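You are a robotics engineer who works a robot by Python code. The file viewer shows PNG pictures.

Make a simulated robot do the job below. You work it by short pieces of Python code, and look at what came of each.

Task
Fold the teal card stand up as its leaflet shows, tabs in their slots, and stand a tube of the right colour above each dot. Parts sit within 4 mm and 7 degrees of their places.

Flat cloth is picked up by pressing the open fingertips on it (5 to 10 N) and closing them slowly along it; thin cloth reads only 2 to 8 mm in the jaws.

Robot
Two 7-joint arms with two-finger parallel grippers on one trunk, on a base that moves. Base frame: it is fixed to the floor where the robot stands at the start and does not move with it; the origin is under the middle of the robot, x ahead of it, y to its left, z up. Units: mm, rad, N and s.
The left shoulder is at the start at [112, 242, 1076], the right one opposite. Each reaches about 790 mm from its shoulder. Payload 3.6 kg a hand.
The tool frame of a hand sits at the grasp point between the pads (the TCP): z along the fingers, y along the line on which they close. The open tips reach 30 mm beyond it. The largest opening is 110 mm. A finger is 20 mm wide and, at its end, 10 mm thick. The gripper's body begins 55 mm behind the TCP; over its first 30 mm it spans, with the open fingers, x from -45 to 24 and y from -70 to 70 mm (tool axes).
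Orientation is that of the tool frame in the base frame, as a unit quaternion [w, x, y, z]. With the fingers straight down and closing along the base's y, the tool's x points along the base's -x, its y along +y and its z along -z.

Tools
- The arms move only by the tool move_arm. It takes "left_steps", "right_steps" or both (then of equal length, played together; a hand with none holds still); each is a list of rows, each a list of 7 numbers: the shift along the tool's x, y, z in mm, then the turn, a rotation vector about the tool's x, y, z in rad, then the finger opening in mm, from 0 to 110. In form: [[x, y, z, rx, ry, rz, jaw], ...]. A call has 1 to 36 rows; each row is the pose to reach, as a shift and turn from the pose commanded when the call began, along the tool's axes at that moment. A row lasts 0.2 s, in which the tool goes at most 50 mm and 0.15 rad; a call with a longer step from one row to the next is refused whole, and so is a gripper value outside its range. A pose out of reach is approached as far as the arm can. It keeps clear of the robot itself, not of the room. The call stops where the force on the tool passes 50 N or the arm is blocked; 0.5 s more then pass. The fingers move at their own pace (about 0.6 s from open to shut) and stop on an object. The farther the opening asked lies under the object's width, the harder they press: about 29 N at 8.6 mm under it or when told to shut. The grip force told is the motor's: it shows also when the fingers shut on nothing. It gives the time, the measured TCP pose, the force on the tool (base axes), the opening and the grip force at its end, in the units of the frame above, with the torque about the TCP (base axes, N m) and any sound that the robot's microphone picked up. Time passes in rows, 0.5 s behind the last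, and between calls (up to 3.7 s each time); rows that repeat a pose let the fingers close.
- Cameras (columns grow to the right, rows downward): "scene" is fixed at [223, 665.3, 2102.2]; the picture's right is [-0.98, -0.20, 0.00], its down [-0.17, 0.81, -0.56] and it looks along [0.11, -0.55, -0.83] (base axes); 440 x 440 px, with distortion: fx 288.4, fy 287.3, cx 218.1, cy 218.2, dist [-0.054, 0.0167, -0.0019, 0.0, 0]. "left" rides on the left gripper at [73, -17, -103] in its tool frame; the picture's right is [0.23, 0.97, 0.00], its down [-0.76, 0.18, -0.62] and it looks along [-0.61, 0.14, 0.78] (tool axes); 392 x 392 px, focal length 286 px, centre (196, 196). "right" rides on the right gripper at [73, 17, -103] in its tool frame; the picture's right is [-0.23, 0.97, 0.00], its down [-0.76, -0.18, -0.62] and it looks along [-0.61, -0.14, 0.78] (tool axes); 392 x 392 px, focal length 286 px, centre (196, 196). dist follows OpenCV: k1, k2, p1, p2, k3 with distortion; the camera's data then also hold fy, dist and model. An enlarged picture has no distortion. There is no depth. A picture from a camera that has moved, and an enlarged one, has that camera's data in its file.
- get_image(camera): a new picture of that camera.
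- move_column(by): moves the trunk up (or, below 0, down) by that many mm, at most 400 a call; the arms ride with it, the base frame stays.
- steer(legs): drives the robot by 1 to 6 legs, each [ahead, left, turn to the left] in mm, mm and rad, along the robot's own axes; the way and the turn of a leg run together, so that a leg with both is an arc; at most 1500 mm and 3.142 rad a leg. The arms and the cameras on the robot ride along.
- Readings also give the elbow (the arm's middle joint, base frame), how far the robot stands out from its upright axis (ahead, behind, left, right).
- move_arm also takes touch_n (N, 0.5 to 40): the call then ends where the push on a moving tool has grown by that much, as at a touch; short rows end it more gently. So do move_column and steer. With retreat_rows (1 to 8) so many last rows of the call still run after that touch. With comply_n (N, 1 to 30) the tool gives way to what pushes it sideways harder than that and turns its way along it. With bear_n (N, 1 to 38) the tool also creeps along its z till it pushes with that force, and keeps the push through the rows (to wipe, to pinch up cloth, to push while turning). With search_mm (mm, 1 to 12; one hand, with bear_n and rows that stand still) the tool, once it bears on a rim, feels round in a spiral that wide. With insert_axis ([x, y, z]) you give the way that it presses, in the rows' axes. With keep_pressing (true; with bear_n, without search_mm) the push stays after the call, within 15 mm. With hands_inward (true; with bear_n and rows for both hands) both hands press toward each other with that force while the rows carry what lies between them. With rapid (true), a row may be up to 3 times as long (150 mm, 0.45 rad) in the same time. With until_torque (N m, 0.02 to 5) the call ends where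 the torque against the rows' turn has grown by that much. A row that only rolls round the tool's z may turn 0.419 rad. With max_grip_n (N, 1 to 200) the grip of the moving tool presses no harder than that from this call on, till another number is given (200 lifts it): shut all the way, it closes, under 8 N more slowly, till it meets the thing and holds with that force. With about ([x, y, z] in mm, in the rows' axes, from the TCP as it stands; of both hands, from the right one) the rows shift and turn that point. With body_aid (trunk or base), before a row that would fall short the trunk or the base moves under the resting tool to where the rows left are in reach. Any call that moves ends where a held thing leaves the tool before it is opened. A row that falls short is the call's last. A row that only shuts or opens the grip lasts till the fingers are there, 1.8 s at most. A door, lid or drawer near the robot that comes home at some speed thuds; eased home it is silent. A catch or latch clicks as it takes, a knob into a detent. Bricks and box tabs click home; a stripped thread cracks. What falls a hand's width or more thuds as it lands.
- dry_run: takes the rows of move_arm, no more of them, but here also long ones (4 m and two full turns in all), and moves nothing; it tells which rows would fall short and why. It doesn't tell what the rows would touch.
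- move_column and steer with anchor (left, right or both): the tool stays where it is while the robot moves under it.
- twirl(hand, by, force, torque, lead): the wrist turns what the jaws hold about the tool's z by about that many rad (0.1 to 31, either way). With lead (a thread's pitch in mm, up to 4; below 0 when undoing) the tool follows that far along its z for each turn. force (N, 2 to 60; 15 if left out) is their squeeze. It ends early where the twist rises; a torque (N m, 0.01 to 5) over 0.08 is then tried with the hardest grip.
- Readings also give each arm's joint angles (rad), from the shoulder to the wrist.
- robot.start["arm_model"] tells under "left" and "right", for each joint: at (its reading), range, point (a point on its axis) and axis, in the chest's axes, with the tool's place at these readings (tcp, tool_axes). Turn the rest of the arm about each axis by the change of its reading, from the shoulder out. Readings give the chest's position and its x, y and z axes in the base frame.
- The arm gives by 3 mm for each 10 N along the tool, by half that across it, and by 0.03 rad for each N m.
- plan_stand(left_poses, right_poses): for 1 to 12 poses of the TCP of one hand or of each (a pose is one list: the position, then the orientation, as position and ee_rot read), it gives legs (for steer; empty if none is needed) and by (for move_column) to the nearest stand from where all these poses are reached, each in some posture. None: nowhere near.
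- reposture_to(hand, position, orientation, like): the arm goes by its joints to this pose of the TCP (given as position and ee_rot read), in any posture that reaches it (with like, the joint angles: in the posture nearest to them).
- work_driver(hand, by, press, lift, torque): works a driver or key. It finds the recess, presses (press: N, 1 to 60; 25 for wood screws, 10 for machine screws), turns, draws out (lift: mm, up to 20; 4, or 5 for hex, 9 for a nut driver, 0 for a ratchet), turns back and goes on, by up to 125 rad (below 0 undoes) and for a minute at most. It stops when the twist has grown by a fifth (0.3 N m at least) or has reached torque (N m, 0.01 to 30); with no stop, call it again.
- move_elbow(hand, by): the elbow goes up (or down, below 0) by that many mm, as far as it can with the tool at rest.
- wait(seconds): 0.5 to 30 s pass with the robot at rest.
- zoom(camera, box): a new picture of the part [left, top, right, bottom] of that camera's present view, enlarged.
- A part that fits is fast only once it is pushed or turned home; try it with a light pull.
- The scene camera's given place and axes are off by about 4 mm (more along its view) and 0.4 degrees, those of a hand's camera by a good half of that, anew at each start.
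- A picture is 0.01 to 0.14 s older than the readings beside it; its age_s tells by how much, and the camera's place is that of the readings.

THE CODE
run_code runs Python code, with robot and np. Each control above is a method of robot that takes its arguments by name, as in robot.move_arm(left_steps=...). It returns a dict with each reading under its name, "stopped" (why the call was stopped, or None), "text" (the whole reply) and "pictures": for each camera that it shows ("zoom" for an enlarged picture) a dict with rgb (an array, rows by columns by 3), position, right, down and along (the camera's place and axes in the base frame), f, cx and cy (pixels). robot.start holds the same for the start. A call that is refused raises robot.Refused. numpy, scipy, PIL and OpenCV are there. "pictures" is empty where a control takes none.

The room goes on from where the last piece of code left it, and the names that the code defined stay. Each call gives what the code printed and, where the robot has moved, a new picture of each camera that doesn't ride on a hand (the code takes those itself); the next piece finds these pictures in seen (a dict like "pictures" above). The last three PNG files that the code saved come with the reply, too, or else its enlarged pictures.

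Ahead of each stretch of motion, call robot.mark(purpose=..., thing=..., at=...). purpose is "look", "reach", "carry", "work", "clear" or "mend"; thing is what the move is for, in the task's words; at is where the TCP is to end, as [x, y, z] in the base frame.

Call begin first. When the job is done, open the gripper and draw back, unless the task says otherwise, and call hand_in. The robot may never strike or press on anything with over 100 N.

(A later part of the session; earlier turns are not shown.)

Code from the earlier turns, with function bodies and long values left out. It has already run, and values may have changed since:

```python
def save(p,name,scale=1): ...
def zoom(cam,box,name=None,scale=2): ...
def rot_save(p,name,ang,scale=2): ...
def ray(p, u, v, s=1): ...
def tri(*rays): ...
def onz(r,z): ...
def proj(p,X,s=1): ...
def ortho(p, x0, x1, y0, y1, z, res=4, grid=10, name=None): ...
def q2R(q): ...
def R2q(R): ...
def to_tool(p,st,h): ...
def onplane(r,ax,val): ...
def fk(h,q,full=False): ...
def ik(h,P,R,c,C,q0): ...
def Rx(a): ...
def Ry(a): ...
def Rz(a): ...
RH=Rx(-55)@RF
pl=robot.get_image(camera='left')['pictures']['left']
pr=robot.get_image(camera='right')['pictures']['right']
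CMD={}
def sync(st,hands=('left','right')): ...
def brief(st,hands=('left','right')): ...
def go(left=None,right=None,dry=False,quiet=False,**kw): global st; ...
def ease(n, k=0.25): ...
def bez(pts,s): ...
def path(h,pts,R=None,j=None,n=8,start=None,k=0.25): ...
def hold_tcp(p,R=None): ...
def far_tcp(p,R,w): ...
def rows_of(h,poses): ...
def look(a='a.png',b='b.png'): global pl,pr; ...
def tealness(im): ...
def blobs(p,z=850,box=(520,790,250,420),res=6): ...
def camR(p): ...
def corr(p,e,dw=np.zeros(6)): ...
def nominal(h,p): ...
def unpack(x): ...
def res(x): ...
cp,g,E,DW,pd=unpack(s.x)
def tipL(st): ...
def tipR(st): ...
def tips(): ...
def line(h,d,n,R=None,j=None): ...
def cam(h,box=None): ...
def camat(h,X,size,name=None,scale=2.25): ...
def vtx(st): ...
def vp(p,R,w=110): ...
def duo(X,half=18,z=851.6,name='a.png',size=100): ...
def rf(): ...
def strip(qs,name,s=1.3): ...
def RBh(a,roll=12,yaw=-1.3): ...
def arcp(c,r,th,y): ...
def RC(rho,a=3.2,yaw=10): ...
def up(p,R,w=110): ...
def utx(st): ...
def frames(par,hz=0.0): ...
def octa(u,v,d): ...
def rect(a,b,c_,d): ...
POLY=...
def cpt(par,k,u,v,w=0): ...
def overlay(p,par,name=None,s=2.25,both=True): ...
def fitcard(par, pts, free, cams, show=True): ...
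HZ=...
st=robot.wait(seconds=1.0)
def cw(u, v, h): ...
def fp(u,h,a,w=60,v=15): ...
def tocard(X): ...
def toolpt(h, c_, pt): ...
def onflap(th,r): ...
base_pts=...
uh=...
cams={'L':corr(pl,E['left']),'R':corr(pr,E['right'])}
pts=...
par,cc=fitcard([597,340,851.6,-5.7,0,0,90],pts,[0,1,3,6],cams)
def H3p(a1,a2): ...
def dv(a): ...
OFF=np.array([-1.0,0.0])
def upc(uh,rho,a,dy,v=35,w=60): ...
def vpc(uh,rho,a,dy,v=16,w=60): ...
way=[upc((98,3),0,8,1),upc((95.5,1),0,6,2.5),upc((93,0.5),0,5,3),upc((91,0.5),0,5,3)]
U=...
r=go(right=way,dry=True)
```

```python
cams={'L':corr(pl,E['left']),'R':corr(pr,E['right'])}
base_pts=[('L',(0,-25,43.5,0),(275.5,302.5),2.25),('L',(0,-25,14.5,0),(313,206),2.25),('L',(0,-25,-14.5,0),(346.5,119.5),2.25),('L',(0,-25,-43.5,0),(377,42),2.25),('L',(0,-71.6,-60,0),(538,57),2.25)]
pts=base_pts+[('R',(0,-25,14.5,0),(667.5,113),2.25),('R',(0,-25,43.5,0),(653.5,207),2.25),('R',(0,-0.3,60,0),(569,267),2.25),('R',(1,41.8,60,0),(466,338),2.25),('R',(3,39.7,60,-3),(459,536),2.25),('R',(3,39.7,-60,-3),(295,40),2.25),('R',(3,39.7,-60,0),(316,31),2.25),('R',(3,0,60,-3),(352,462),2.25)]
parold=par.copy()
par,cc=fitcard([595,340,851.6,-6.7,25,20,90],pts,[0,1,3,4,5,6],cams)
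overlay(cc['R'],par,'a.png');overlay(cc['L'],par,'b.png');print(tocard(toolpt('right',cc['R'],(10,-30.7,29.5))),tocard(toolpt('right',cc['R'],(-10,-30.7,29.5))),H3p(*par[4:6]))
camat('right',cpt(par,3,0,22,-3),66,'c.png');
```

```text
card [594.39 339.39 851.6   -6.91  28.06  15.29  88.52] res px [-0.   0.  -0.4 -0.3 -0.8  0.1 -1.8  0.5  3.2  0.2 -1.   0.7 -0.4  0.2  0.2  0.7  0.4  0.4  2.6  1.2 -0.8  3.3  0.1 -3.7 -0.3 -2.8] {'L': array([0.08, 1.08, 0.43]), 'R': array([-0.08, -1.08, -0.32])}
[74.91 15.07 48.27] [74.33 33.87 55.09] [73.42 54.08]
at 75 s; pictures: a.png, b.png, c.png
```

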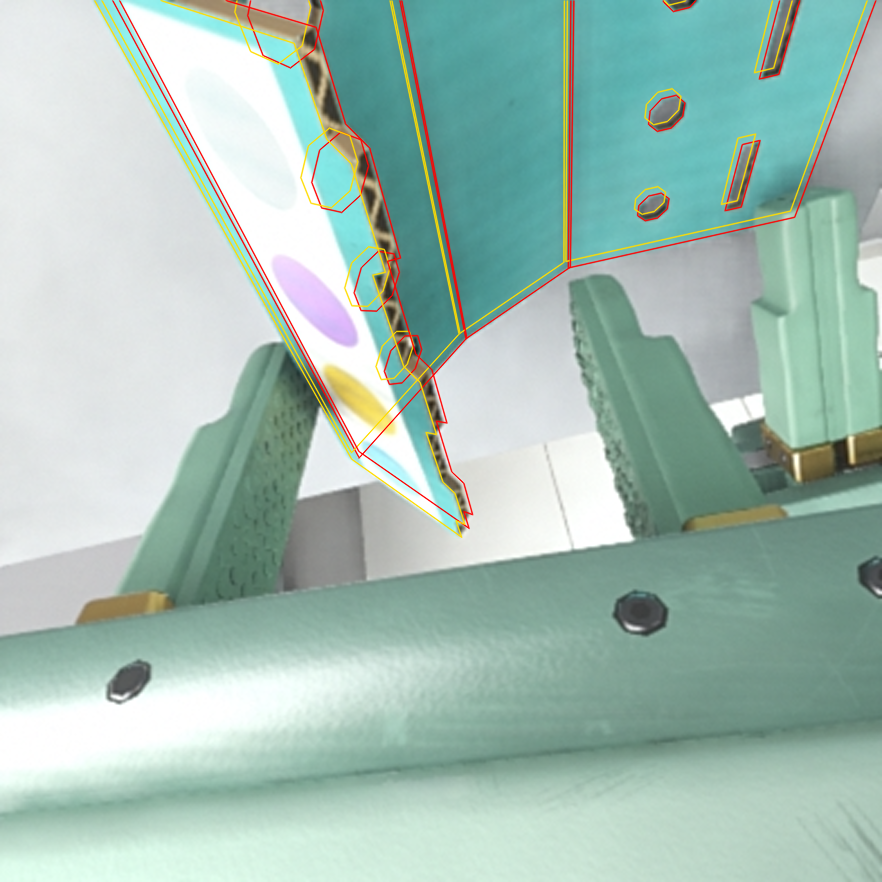

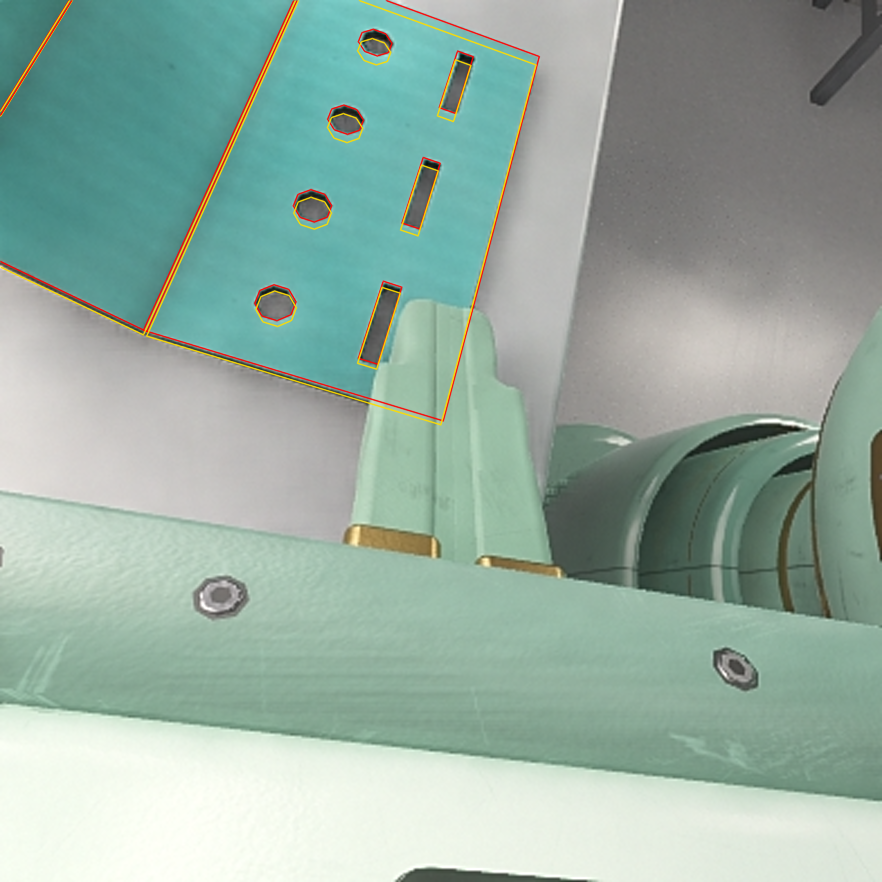

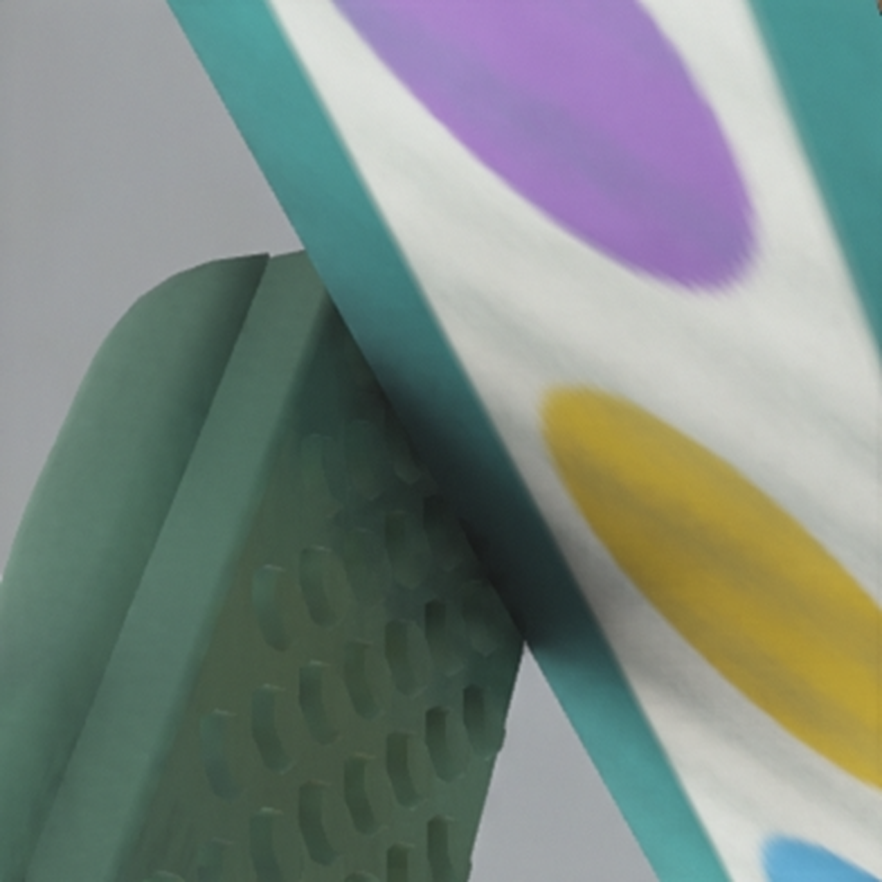

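```python
OFF=np.array([-1.2,0.0]);SD=4.8
def Vpt(a1,a2,F=2.5,sd=None):
    sd=SD if sd is None else sd
    psi=a1+a2;E2=H3p(a1,a2)+1.5*dv(psi-90)
    return E2-sd*dv(max(psi,85))+0.45*F*dv(180+a1*0.9)
print(tocard(CMD['right'][0]+CMD['right'][1]@np.array([10,-30,30])),Vpt(28,15.3,11.8)+OFF)
seq=[(27.5,20,10.5,20,5,3.8),(26.5,27,8.5,20,5,3.5),(25.5,35,6,20,5,3),(24.5,43,4,20,5,2.3),(24,51,3,20,5,1.5),(25,58,2.8,20,5,0.7),(29,62,2.8,20,5,0),(36,64,2.8,20,4,0),(43,66,2.8,18,3,0),(49,71,2.7,15,2,0),(53,77,2.5,11.5,1,0),(55,82,2.5,9,0,0),(55,82,2.5,9,0,0),(55,82,2.5,9,0,0)]
way=[vpc(Vpt(a1,a2,F),rho,a,dy,v=16.5) for a1,a2,F,rho,a,dy in seq]
print(np.array([Vpt(*s_[:3]) for s_ in seq]).T)
r=go(right=way+[vpc(Vpt(90,90),0,-3,0,v=16.5)],dry=True)
if 'every row' in r['text']:
    robot.mark(purpose='work',thing='teal card stand',at=[float(v) for v in way[-1][0]])
    go(right=way);rf();print(tocard(vtx(st)),st['right_elbow']);look()
```

```text
[68.44 17.62 45.81] [68.08 45.87]
[[67.43 64.62 60.93 56.65 51.09 44.06 36.31 26.54 16.44  5.38 -3.39 -8.67 -8.67 -8.67]
 [48.48 51.71 55.03 57.58 59.71 61.93 65.03 68.79 71.08 70.75 68.3  65.47 65.47 65.47]]
every row is in reach
t 77.8 stopped: None []
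  left [534.7, 415.9, 877.2] [-0.332, -0.621, 0.626, -0.335] F [-0.2, -0.4, 27.9] T [-0.52, 0.0, 0.04] w 0.0 g 20.5
  right [557.5, 365.7, 945.8] [0.062, -0.659, 0.747, 0.051] F [1.0, -0.2, 1.0] T [0.04, -0.04, 0.0] w 59.9 g 0.3
   vtx [586.75 356.9  914.75] meanF R [1.57, -0.16, 0.5] L [0.02, -0.11, 28.52]
[-9.69 16.46 64.65] [596.4, 64.1, 1047.7]
at 78 s; pictures: scene, a.png, b.png
```

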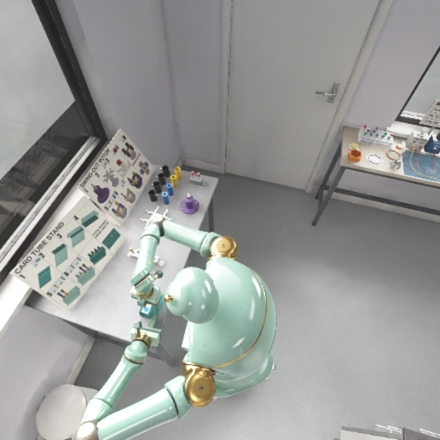

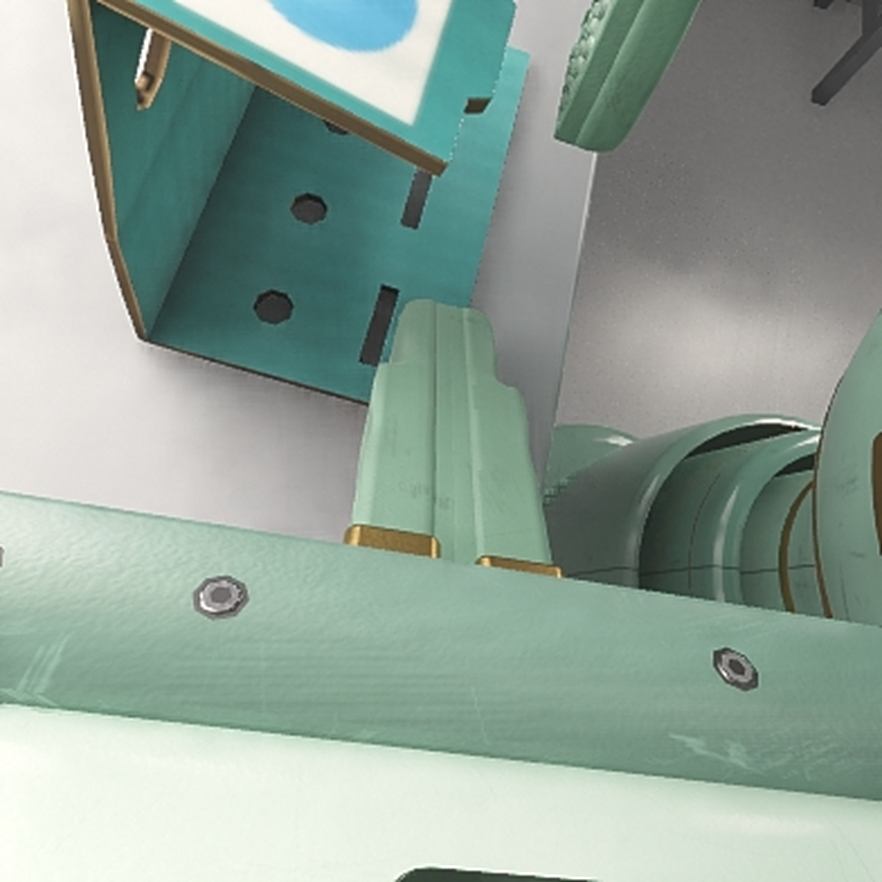

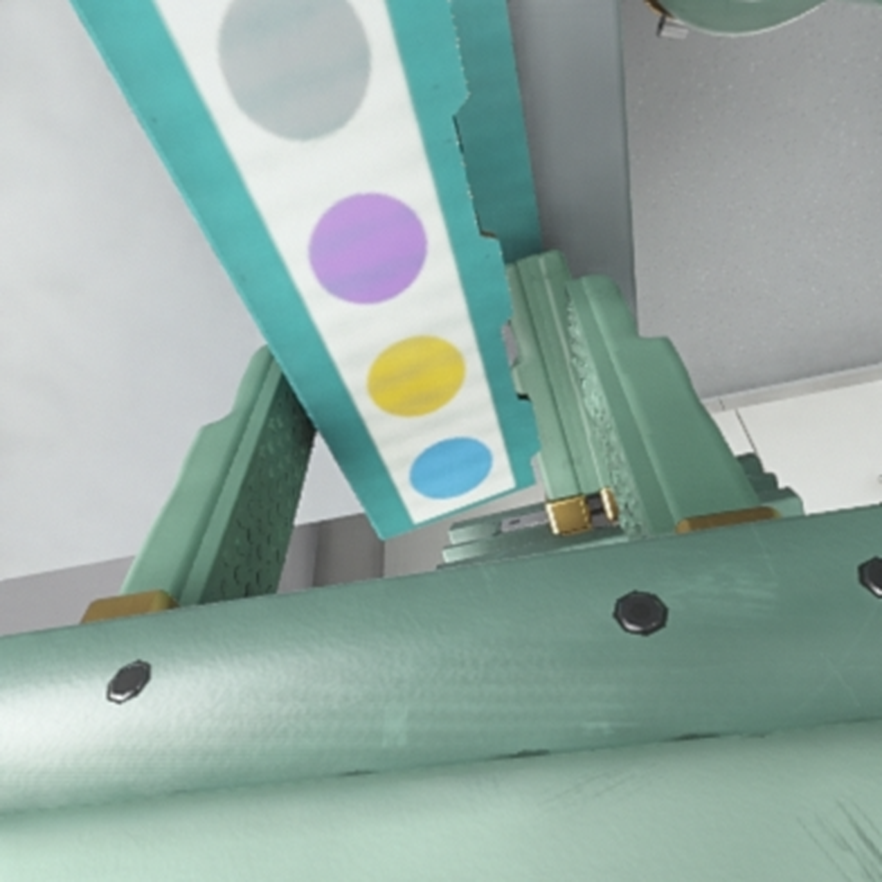

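```python
cams={'L':corr(pl,E['left']),'R':corr(pr,E['right'])}
base_pts=[('L',(0,-25,43.5,0),(273,307),2.25),('L',(0,-25,14.5,0),(308.5,208.5),2.25),('L',(0,-71.8,-60,0),(530,53),2.25),('L',(0,-47.6,29,0),(381,285),2.25),('L',(0,-47.6,51,0),(358.5,361),2.25)]
pts=base_pts+[('L',(0,-1,60,0),(149,340),2.25),('L',(1,41.3,60,0),(118,236),2.25),('L',(3,39.7,60,-3),(448,163),2.25),('L',(3,39.7,60,0),(439,176),2.25),('R',(3,39.7,60,-3),(532,486),2.25),('R',(3,39.7,-10,-3),(480,237),2.25),('R',(3,39.7,-30,-3),(452,117),2.25),('R',(3,0,60,-3),(383,540),2.25)]
par,cc=fitcard([595,340,851.6,-6.7,70,50,90],pts,[0,1,3,4,5,6],cams)
overlay(cc['R'],par,'a.png');overlay(cc['L'],par,'b.png')
def contact():
    V=toolpt('right',cc['R'],(10,-30,29.7));o,R=frames(par,HZ)[2]
    print('V card',tocard(V),'on top panel',R.T@(V-o),'cmd',tocard(CMD['right'][0]+CMD['right'][1]@np.array([10,-30,30])),'tab tip',tocard(cpt(par,3,42.7,0,-1.5)))
contact()
```

```text
card [595.62 340.01 851.6   -5.82  95.36   9.5   88.16] res px [ 1.1 -1.4  0.4 -0.2  3.7  2.9  0.  -2.8 -0.5 -1.4 -1.5 -2.8 -2.   5.3  0.5 -1.3 -0.5  0.9  2.5 -0.4 -1.6 -0.4 -0.6 -0.1  1.   0.6] {'L': array([0.64, 1.  , 0.9 ]), 'R': array([-0.64, -1.  , -0.11])}
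V card [-10.18  13.62  64.91] on top panel [23.92 13.62 -1.37] cmd [-10.72  15.94  65.47] tab tip [-58.34  -0.    80.53]
at 78 s; pictures: a.png, b.png
```

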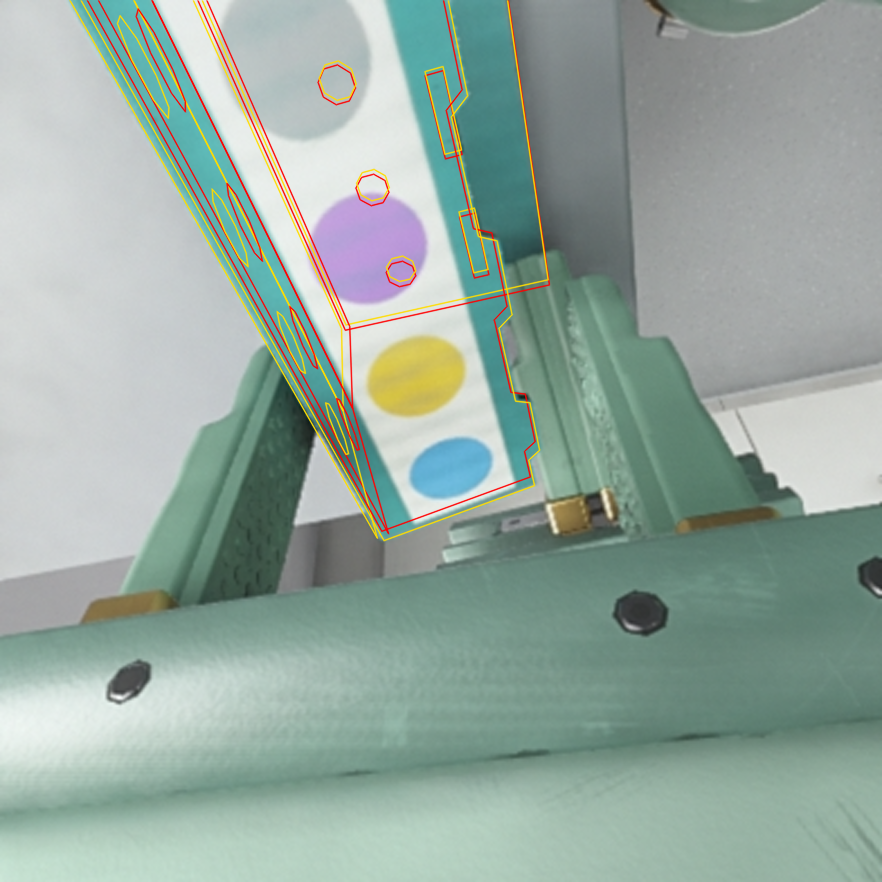

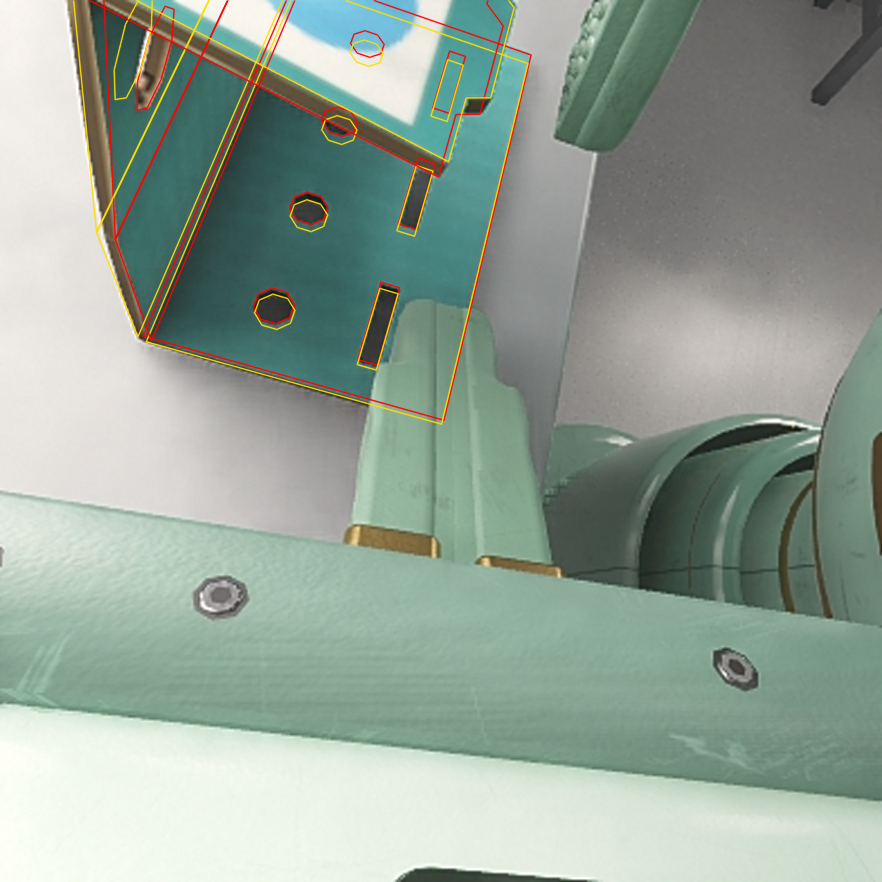

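```python
uh=[(-6,65.7),(3,66),(15,66),(28,65.5),(41,64),(52,62),(59,60.5),(63,59.5),(64,59.3),(64,59.3),(64,59.3)]
rhos=[8.5,7.5,6,4.5,3,1.5,0.5,0,0,0,0]
way=[vpc(x,rho,3*(1-rho/9),0,v=17) for x,rho in zip(uh,rhos)]
robot.mark(purpose='mend',thing='teal card stand',at=[float(v) for v in way[-1][0]])
go(right=way);rf();print(tocard(vtx(st)));look()
```

```text
t 80.1 stopped: None []
  left [534.7, 415.8, 877.2] [-0.332, -0.621, 0.626, -0.336] F [-0.4, -0.7, 27.7] T [-0.57, 0.04, -0.06] w 0.0 g 21.1
  right [633.9, 363.4, 939.5] [-0.018, -0.67, 0.742, 0.017] F [-0.3, 0.1, 0.5] T [0.01, -0.03, -0.02] w 59.7 g 0.0
   vtx [661.06 350.45 908.1 ] meanF R [0.46, 0.03, -0.07] L [-0.02, 0.12, 28.29]
[64.04 17.02 58.  ]
at 80 s; pictures: scene, a.png, b.png
```

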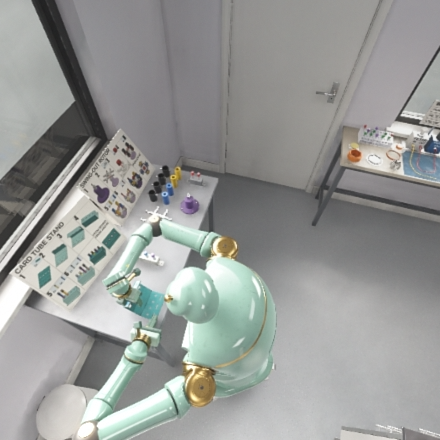

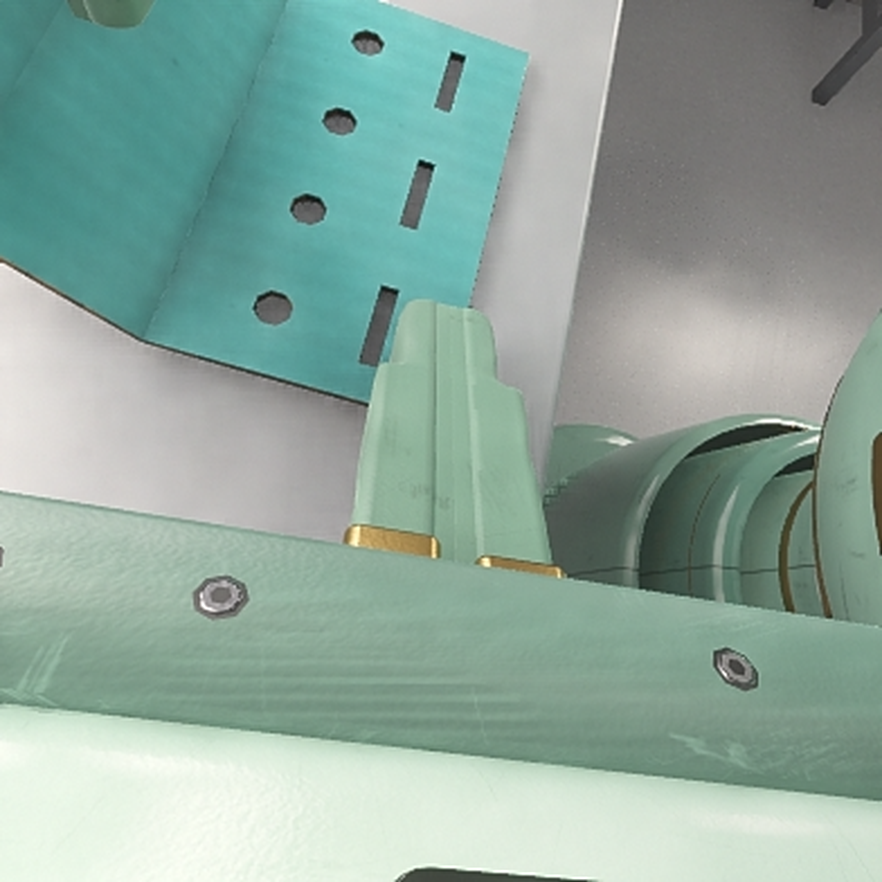

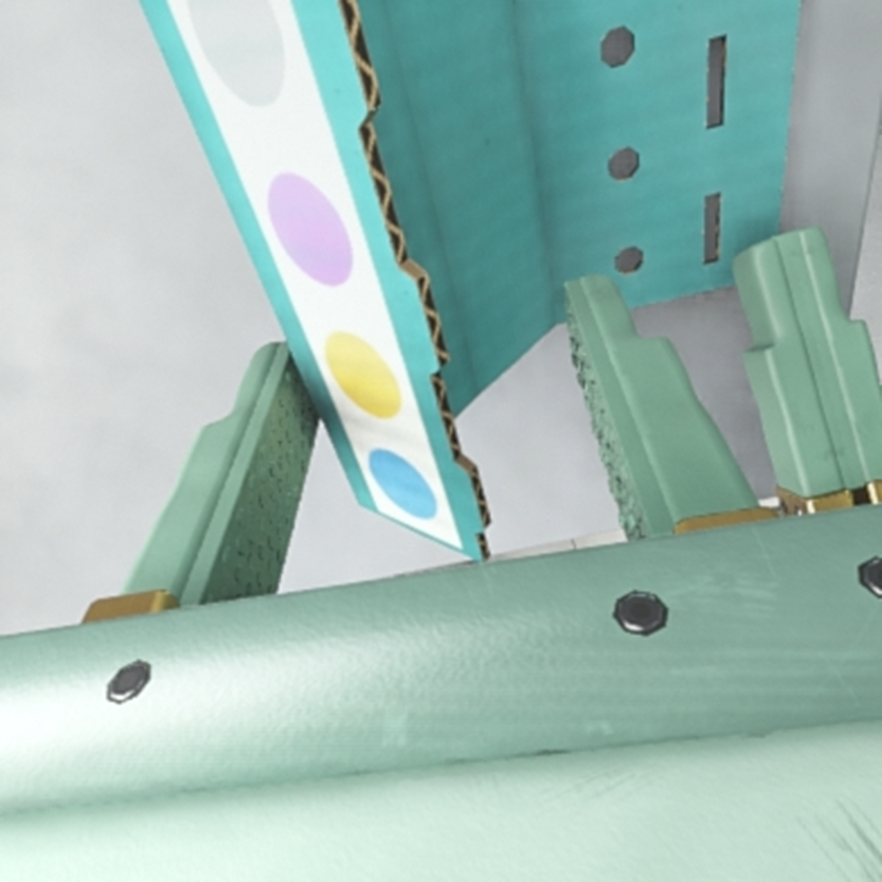

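```python
cams={'L':corr(pl,E['left']),'R':corr(pr,E['right'])}
base_pts=[('L',(0,-25,43.5,0),(272.5,307.5),2.25),('L',(0,-25,14.5,0),(308,209),2.25),('L',(0,-25,-14.5,0),(339.5,121.5),2.25),('L',(0,-25,-43.5,0),(368,43),2.25),('L',(0,-71.8,-60,0),(529,54),2.25)]
pts=base_pts+[('R',(0,-25,-14.5,0),(617.5,46),2.25),('R',(0,-25,14.5,0),(623.5,163.5),2.25),('R',(0,-25,43.5,0),(628.5,259.5),2.25),('R',(3,39.7,60,-3),(480,562),2.25),('R',(3,39.7,-10,-3),(396,264),2.25),('R',(3,39.7,-30,-3),(358,125),2.25),('R',(3,0,60,-3),(360,506),2.25)]
par,cc=fitcard([595,340,851.6,-6,45,2,90],pts,[0,1,3,4,6],cams)
contact();print(H3p(*par[4:6]))
hc=tocard(toolpt('left',cc['L'],(-10,0,29.7)));print('holder',hc,tocard(tipL(st)))
RH2=Rz(-7)@RH
# the pressed hand's commanded pose lies about 9 mm under the measured one
PL0=hold_tcp(cw(hc[0],hc[1],2.0))+(0,0,-9);CMD['left']=(PL0,RH,0)
Lw=path('left',[PL0+(0,0,28),hold_tcp(cw(-14,50,22),RH2),hold_tcp(cw(-14,50,9),RH2)],RH2,0,8)
Rw=path('right',[vpc((67.5,56.5),0,3,0,v=17)[0]],n=3);Rw+=[Rw[-1]]*5
go(Lw+[(hold_tcp(cw(-13,50,0),RH2),RH2,0)]*4,Rw+[vpc(x,0,a,0,v=17) for x,a in[((30,80),3),((0,85),3),((-30,72),0),((-43,43),-3)]],dry=True);
```

```text
card [595.06 340.26 851.6   -5.63  46.52   2.    89.66] res px [ 0.2 -0.8 -0.6 -0.3 -1.1  0.  -1.9  0.4  4.   1.1 -0.3  0.7  0.   0.1  0.2  0.4  2.8  0.1  0.5  0.  -1.8 -0.2 -0.8 -1.1] {'L': array([-0.36,  0.46,  0.64]), 'R': array([ 0.36, -0.46,  0.21])}
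V card [64.2  15.07 58.82] on top panel [44.61 15.07 -9.17] cmd [63.44 16.59 59.3 ] tab tip [30.19 -0.   96.41]
[62.02 67.94]
holder [-65.35  50.78   3.47] [-65.43  49.92   2.15]
every row is in reach
at 80 s; pictures: scene
```

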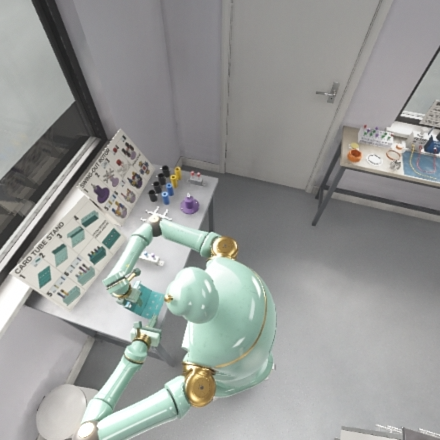

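```python
robot.mark(purpose='mend',thing='teal card stand',at=[float(v) for v in hold_tcp(cw(-13,50,1.5),RH2)])
go(Lw);print(tocard(tipL(st)));look()
```

```text
t 82.0 stopped: None []
  left [587.9, 409.6, 885.6] [-0.345, -0.588, 0.666, -0.304] F [-0.9, -0.3, 0.4] T [-0.03, 0.03, 0.03] w 0.0 g 20.9
  right [634.8, 362.8, 939.3] [-0.018, -0.67, 0.742, 0.018] F [-0.8, 0.3, 0.6] T [0.04, 0.0, -0.02] w 59.7 g 0.1
[-14.44  49.59  10.01]
at 82 s; pictures: scene, a.png, b.png
```

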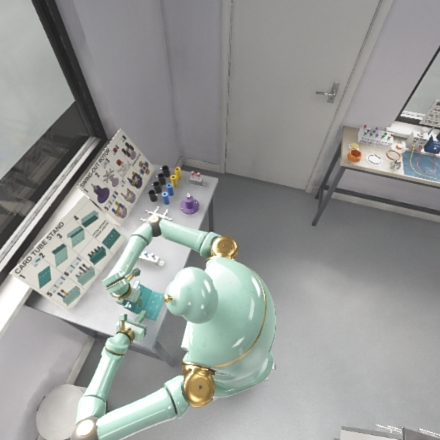

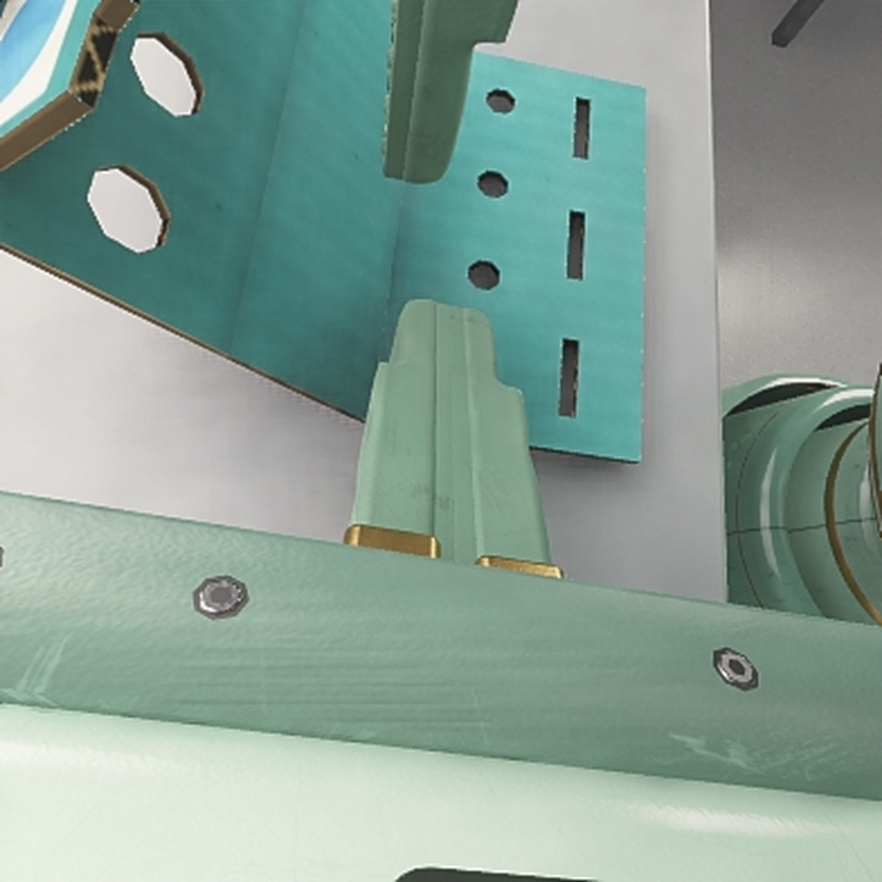

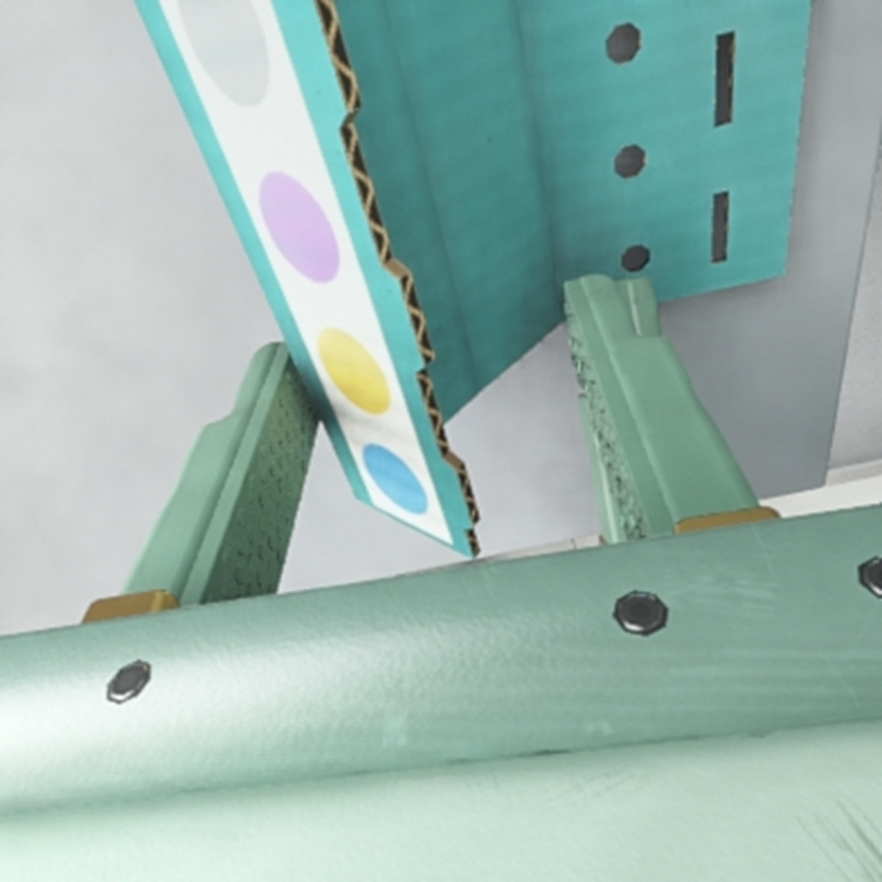

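```python
cams={'L':corr(pl,E['left']),'R':corr(pr,E['right'])}
POLY[0][0]=rect(-71,0,-60,60)
base_pts=[('L',(0,-25,14.5,0),(483.5,274.5),2.25),('L',(0,-25,-14.5,0),(492.5,184),2.25),('L',(0,-25,-43.5,0),(501,101),2.25),('L',(0,-71,-60,0),(645,87),2.25),('L',(0,-71,60,0),(641,461),2.25),('L',(0,-50,40,0),(569,377),2.25)]
pts=base_pts+[('R',(0,-25,-14.5,0),(623,43),2.25),('R',(0,-25,14.5,0),(629.5,161),2.25),('R',(0,-25,43.5,0),(635.5,257.5),2.25),('R',(0,-71,60,0),(785,275),2.25),('R',(3,39.7,60,-3),(472,558),2.25),('R',(3,39.7,-10,-3),(381,264),2.25),('R',(3,39.7,-30,-3),(339,126),2.25),('R',(3,0,60,-3),(356,499),2.25)]
par,cc=fitcard([595,340,851.6,-6,45,2,90],pts,[0,1,3,4,6],cams)
contact();overlay(cc['L'],par,'a.png')
def holder():
    for pt in[(-10,-10,29.7),(10,-10,29.7),(10,-10,3.5),(10,-14.5,0)]:print('  holder',tocard(toolpt('left',cc['L'],pt)))
holder()
```

```text
card [595.06 339.49 851.6   -5.29  43.79   2.    90.37] res px [ 0.3 -0.7 -0.3 -1.1 -1.2 -1.2  1.   3.6  0.7  0.6 -0.9 -0.1  0.7  1.   0.5  0.5 -0.2  0.7 -0.6 -3.3  0.8  0.4 -0.  -0.9 -0.5  0.4 -0.3  0.4] {'L': array([ 0.57,  1.04, -0.79]), 'R': array([-0.57, -1.04, -0.38])}
V card [65.99 14.92 58.37] on top panel [45.88 14.92 -6.63] cmd [63.46 16.99 59.3 ] tab tip [34.38 -0.   94.48]
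  holder [-2.72 49.37  9.7 ]
  holder [-3.12 37.81 26.01]
  holder [-2.41 59.16 41.17]
  holder [ 2.18 61.86 43.2 ]
at 82 s; pictures: a.png
```

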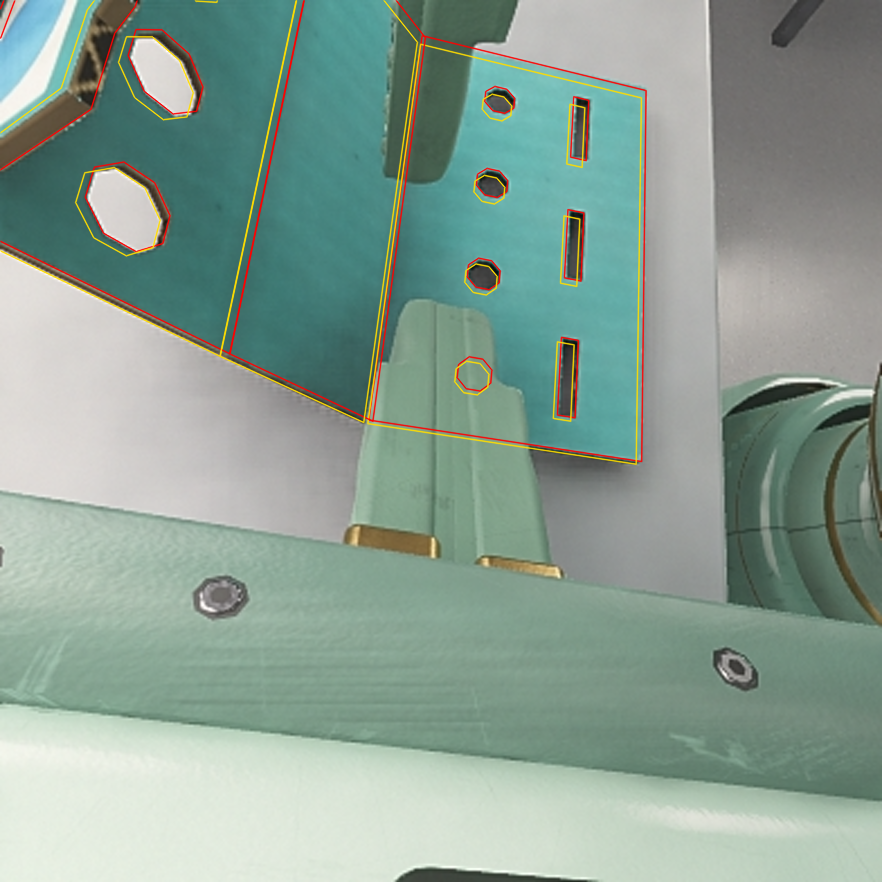

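```python
robot.mark(purpose='reach',thing='teal card stand',at=[float(v) for v in hold_tcp(cw(-13,52,1.5),RH2)])
go(path('left',[CMD['left'][0]+Rz(par[3])@np.array([0,2.2,-6.5])],n=3),quiet=True)
DOWNL=[float(v) for v in RH2.T@np.array([0,0,-1.])]
go([CMD['left']]*4,bear_n=30,insert_axis=DOWNL,keep_pressing=True,quiet=True);print(tocard(tipL(st)),st['left_ft_force'])
OFF=np.array([-1.8,0.6]);SD=8
seq=[(44,2,0),(46,2.5,1.5),(52,3.5,2),(60,4.5,2.5),(69,5.5,2.5),(78,7,2.5),(86,8,2.5),(91,11,3),(92,19,5),(92,28,4),(92,38,3),(92,46,2.6),(92,50,2.6),(92,50,2.6),(92,50,2.6)]
def Vpt(a1,a2,F=2.5,sd=None,fd=None):
    sd=SD if sd is None else sd
    psi=a1+a2;E2=H3p(a1,a2)+1.5*dv(psi-90)
    return E2-sd*dv(max(psi,87))+0.45*F*dv(max(180,psi+90) if fd is None else fd)
way=[vpc(Vpt(a1,a2,F),0,3 if a1+a2<110 else max(0,3-(a1+a2-110)/10),0,v=19) for a1,a2,F in seq]
robot.mark(purpose='work',thing='teal card stand',at=[float(v) for v in way[-1][0]])
go(right=way);rf();print(tocard(vtx(st)),Vpt(*seq[-1]));look()
```

```text
[-12.42  52.97   3.06] [1.3, 0.8, 29.3]
t 87.1 stopped: None []
  left [586.6, 411.5, 877.4] [-0.354, -0.581, 0.662, -0.314] F [-4.9, 0.2, 28.4] T [-0.63, 0.06, 0.0] w 0.0 g 20.1
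  right [532.0, 375.1, 948.9] [0.002, -0.675, 0.738, -0.002] F [2.7, 0.4, 2.8] T [-0.03, -0.17, -0.06] w 60.3 g 1.5
   vtx [561.31 362.45 919.07] meanF R [2.96, -1.14, 2.57] L [-4.34, -0.01, 28.38]
[-35.73  19.74  68.97] [-34.36  68.09]
at 87 s; pictures: scene, a.png, b.png
```

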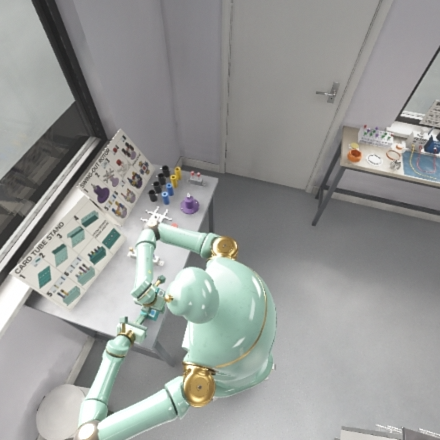

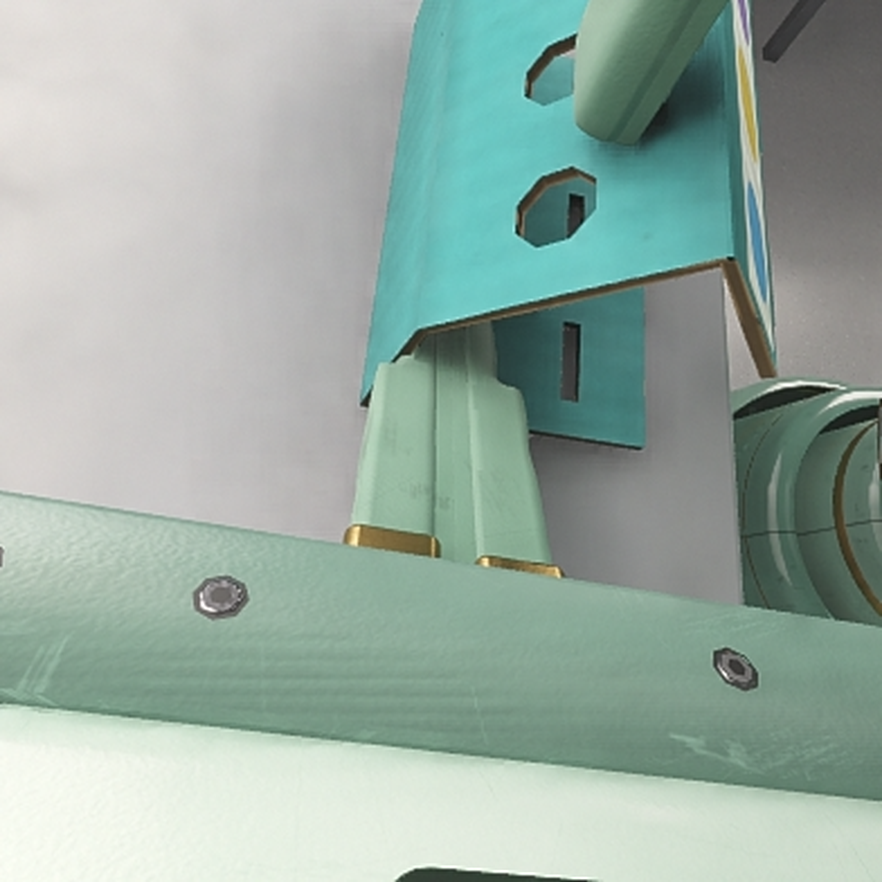

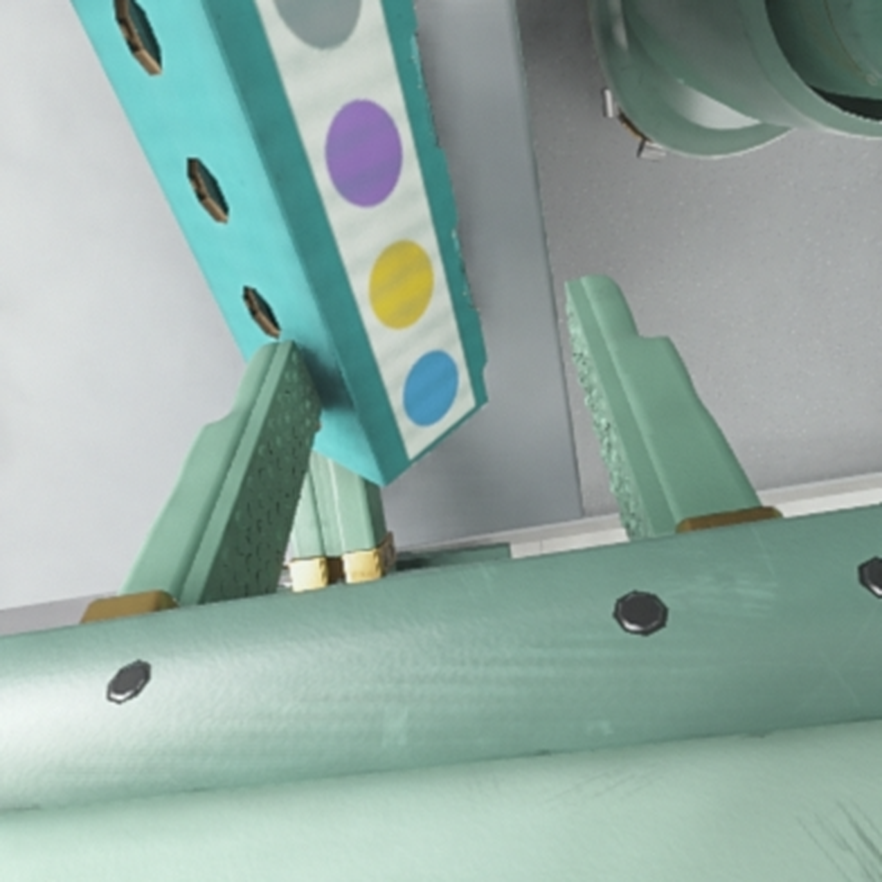

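```python
cams={'L':corr(pl,E['left']),'R':corr(pr,E['right'])}
base_pts=[('L',(0,-71,60,0),(645,446),2.25),('L',(0,-50,40,0),(571,361.5),2.25),('L',(1,0,60,-3),(360,404),2.25)]
pts=base_pts+[('L',(2,25,43.5,-3),(556.5,207.5),2.25),('L',(2,0,60,-3),(422,329),2.25),('L',(2,50,60,-3),(725,258),2.25),('L',(3,39.7,60,-3),(776,375),2.25),('R',(3,39.7,60,-3),(484,406),2.25),('R',(3,0,60,-3),(387,487),2.25),('R',(2,25,-14.5,-3),(208,190),2.25),('R',(2,25,14.5,-3),(261,311),2.25)]
par,cc=fitcard([595,340,851.6,-6,98,42,90],pts,[0,1,3,4,5,6],cams)
contact();holder();overlay(cc['L'],par,'a.png');overlay(cc['R'],par,'b.png');
```

```text
card [593.98 340.34 851.6   -5.84 101.18  34.09  91.77] res px [ 2.   1.9 -0.5 -0.2 -1.6 -0.8  0.4  1.3 -0.1 -0.3 -0.2 -2.2 -0.2  1.3  1.9 -2.4 -0.4  0.5 -0.3  0.1 -0.4  1.2] {'L': array([0.93, 0.38, 1.68]), 'R': array([-0.93, -0.38,  0.09])}
V card [-34.83  17.08  70.  ] on top panel [39.23 17.08 -3.18] cmd [-35.17  17.92  68.69] tab tip [-72.77   0.    45.14]
  holder [-4.32 51.78  4.23]
  holder [-4.7  40.71 20.88]
  holder [-4.18 62.52 35.39]
  holder [ 0.39 65.31 37.35]
at 87 s; pictures: a.png, b.png
```

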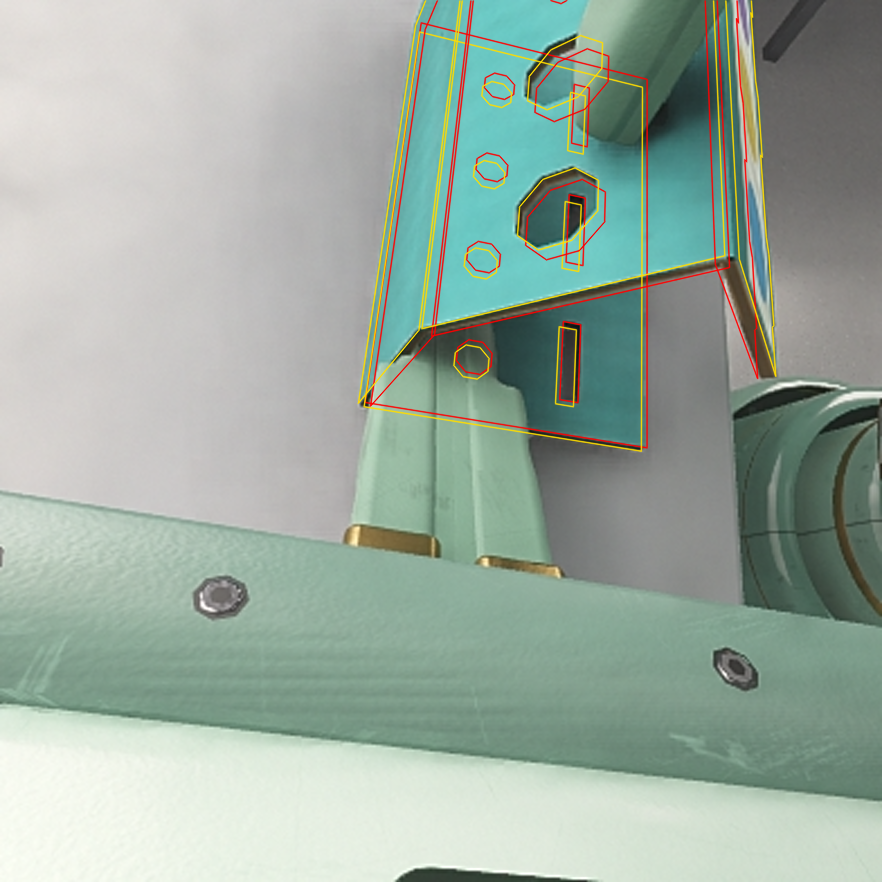

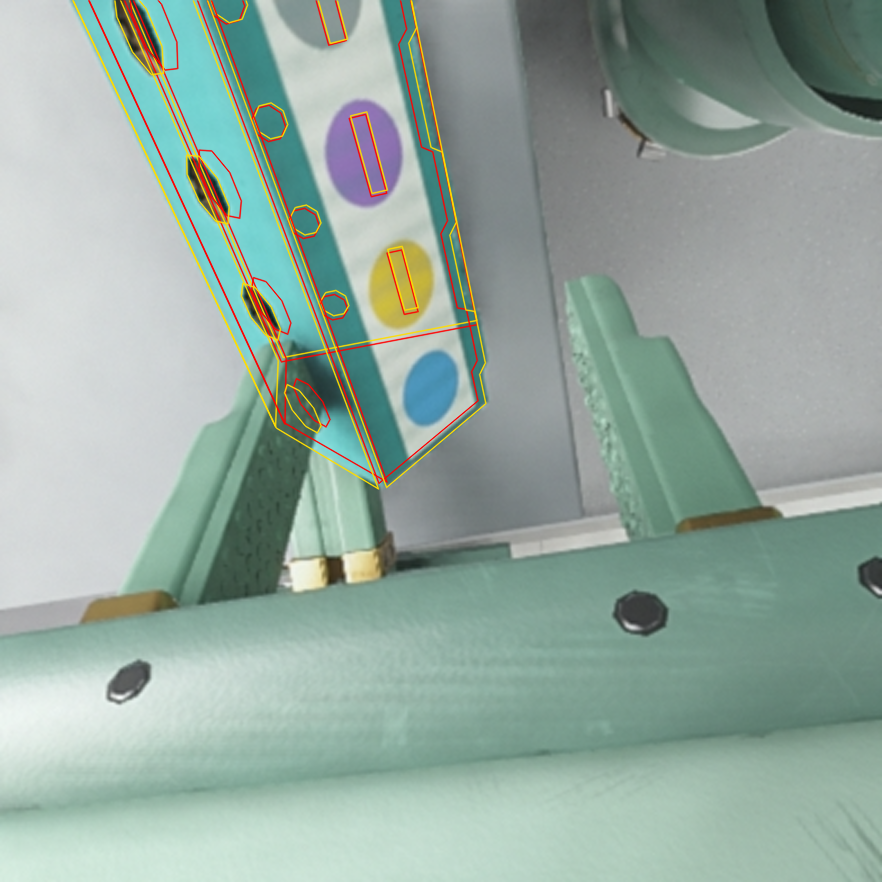

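```python
OFF=np.array([0.3,0.0]);SD=10.8
seq=[(101,39,3.6),(100.5,47,3.3),(100,55,3),(99.5,62,2.8),(98.5,68,2.7),(96,73,2.7),(92.5,78,2.7),(89,82,2.7),(87,84.5,2.7),(87,84.5,2.7),(87,84.5,2.7)]
for a1,a2,F in seq: print(a1,a2,H3p(a1,a2)+42.7*dv(a1+a2+91),Vpt(a1,a2,F))
way=[vpc(Vpt(a1,a2,F,fd=a1+a2+90+(15 if a1<98 else 0)),0,max(-3,-0.5*i),0,v=18) for i,(a1,a2,F) in enumerate(seq)]
robot.mark(purpose='work',thing='teal card stand',at=[float(v) for v in way[-1][0]])
go(right=way);rf();print(tocard(vtx(st)),st['right_joint angles']);look()
```

```text
101 39 [-73.19  40.18] [-38.12  66.33]
100.5 47 [-72.13  31.75] [-40.71  62.37]
100 55 [-69.98  23.48] [-42.76  58.06]
99.5 62 [-67.19  16.57] [-44.03  54.09]
98.5 68 [-64.07  11.52] [-44.26  50.97]
96 73 [-60.89   9.26] [-42.82  49.53]
92.5 78 [-57.46   7.98] [-40.45  48.71]
89 82 [-54.59   7.53] [-37.94  48.41]
87 84.5 [-52.83   7.  ] [-36.53  48.02]
87 84.5 [-52.83   7.  ] [-36.53  48.02]
87 84.5 [-52.83   7.  ] [-36.53  48.02]
t 89.4 stopped: None []
  left [588.0, 411.1, 877.4] [-0.353, -0.582, 0.662, -0.314] F [-1.7, -1.0, 31.2] T [-0.6, 0.12, 0.0] w 0.0 g 20.6
  right [528.5, 374.2, 927.1] [0.021, -0.67, 0.742, -0.019] F [-0.9, 0.7, 3.4] T [0.03, -0.07, -0.01] w 59.4 g 0.0
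   vtx [558.68 361.23 898.76] meanF R [-1.58, 0.5, 3.19] L [-0.72, -0.83, 30.87]
[-37.24  17.19  48.66] [1.777, 0.206, -1.384, 2.178, -2.347, 2.206, 2.855]
at 89 s; pictures: scene, a.png, b.png
```

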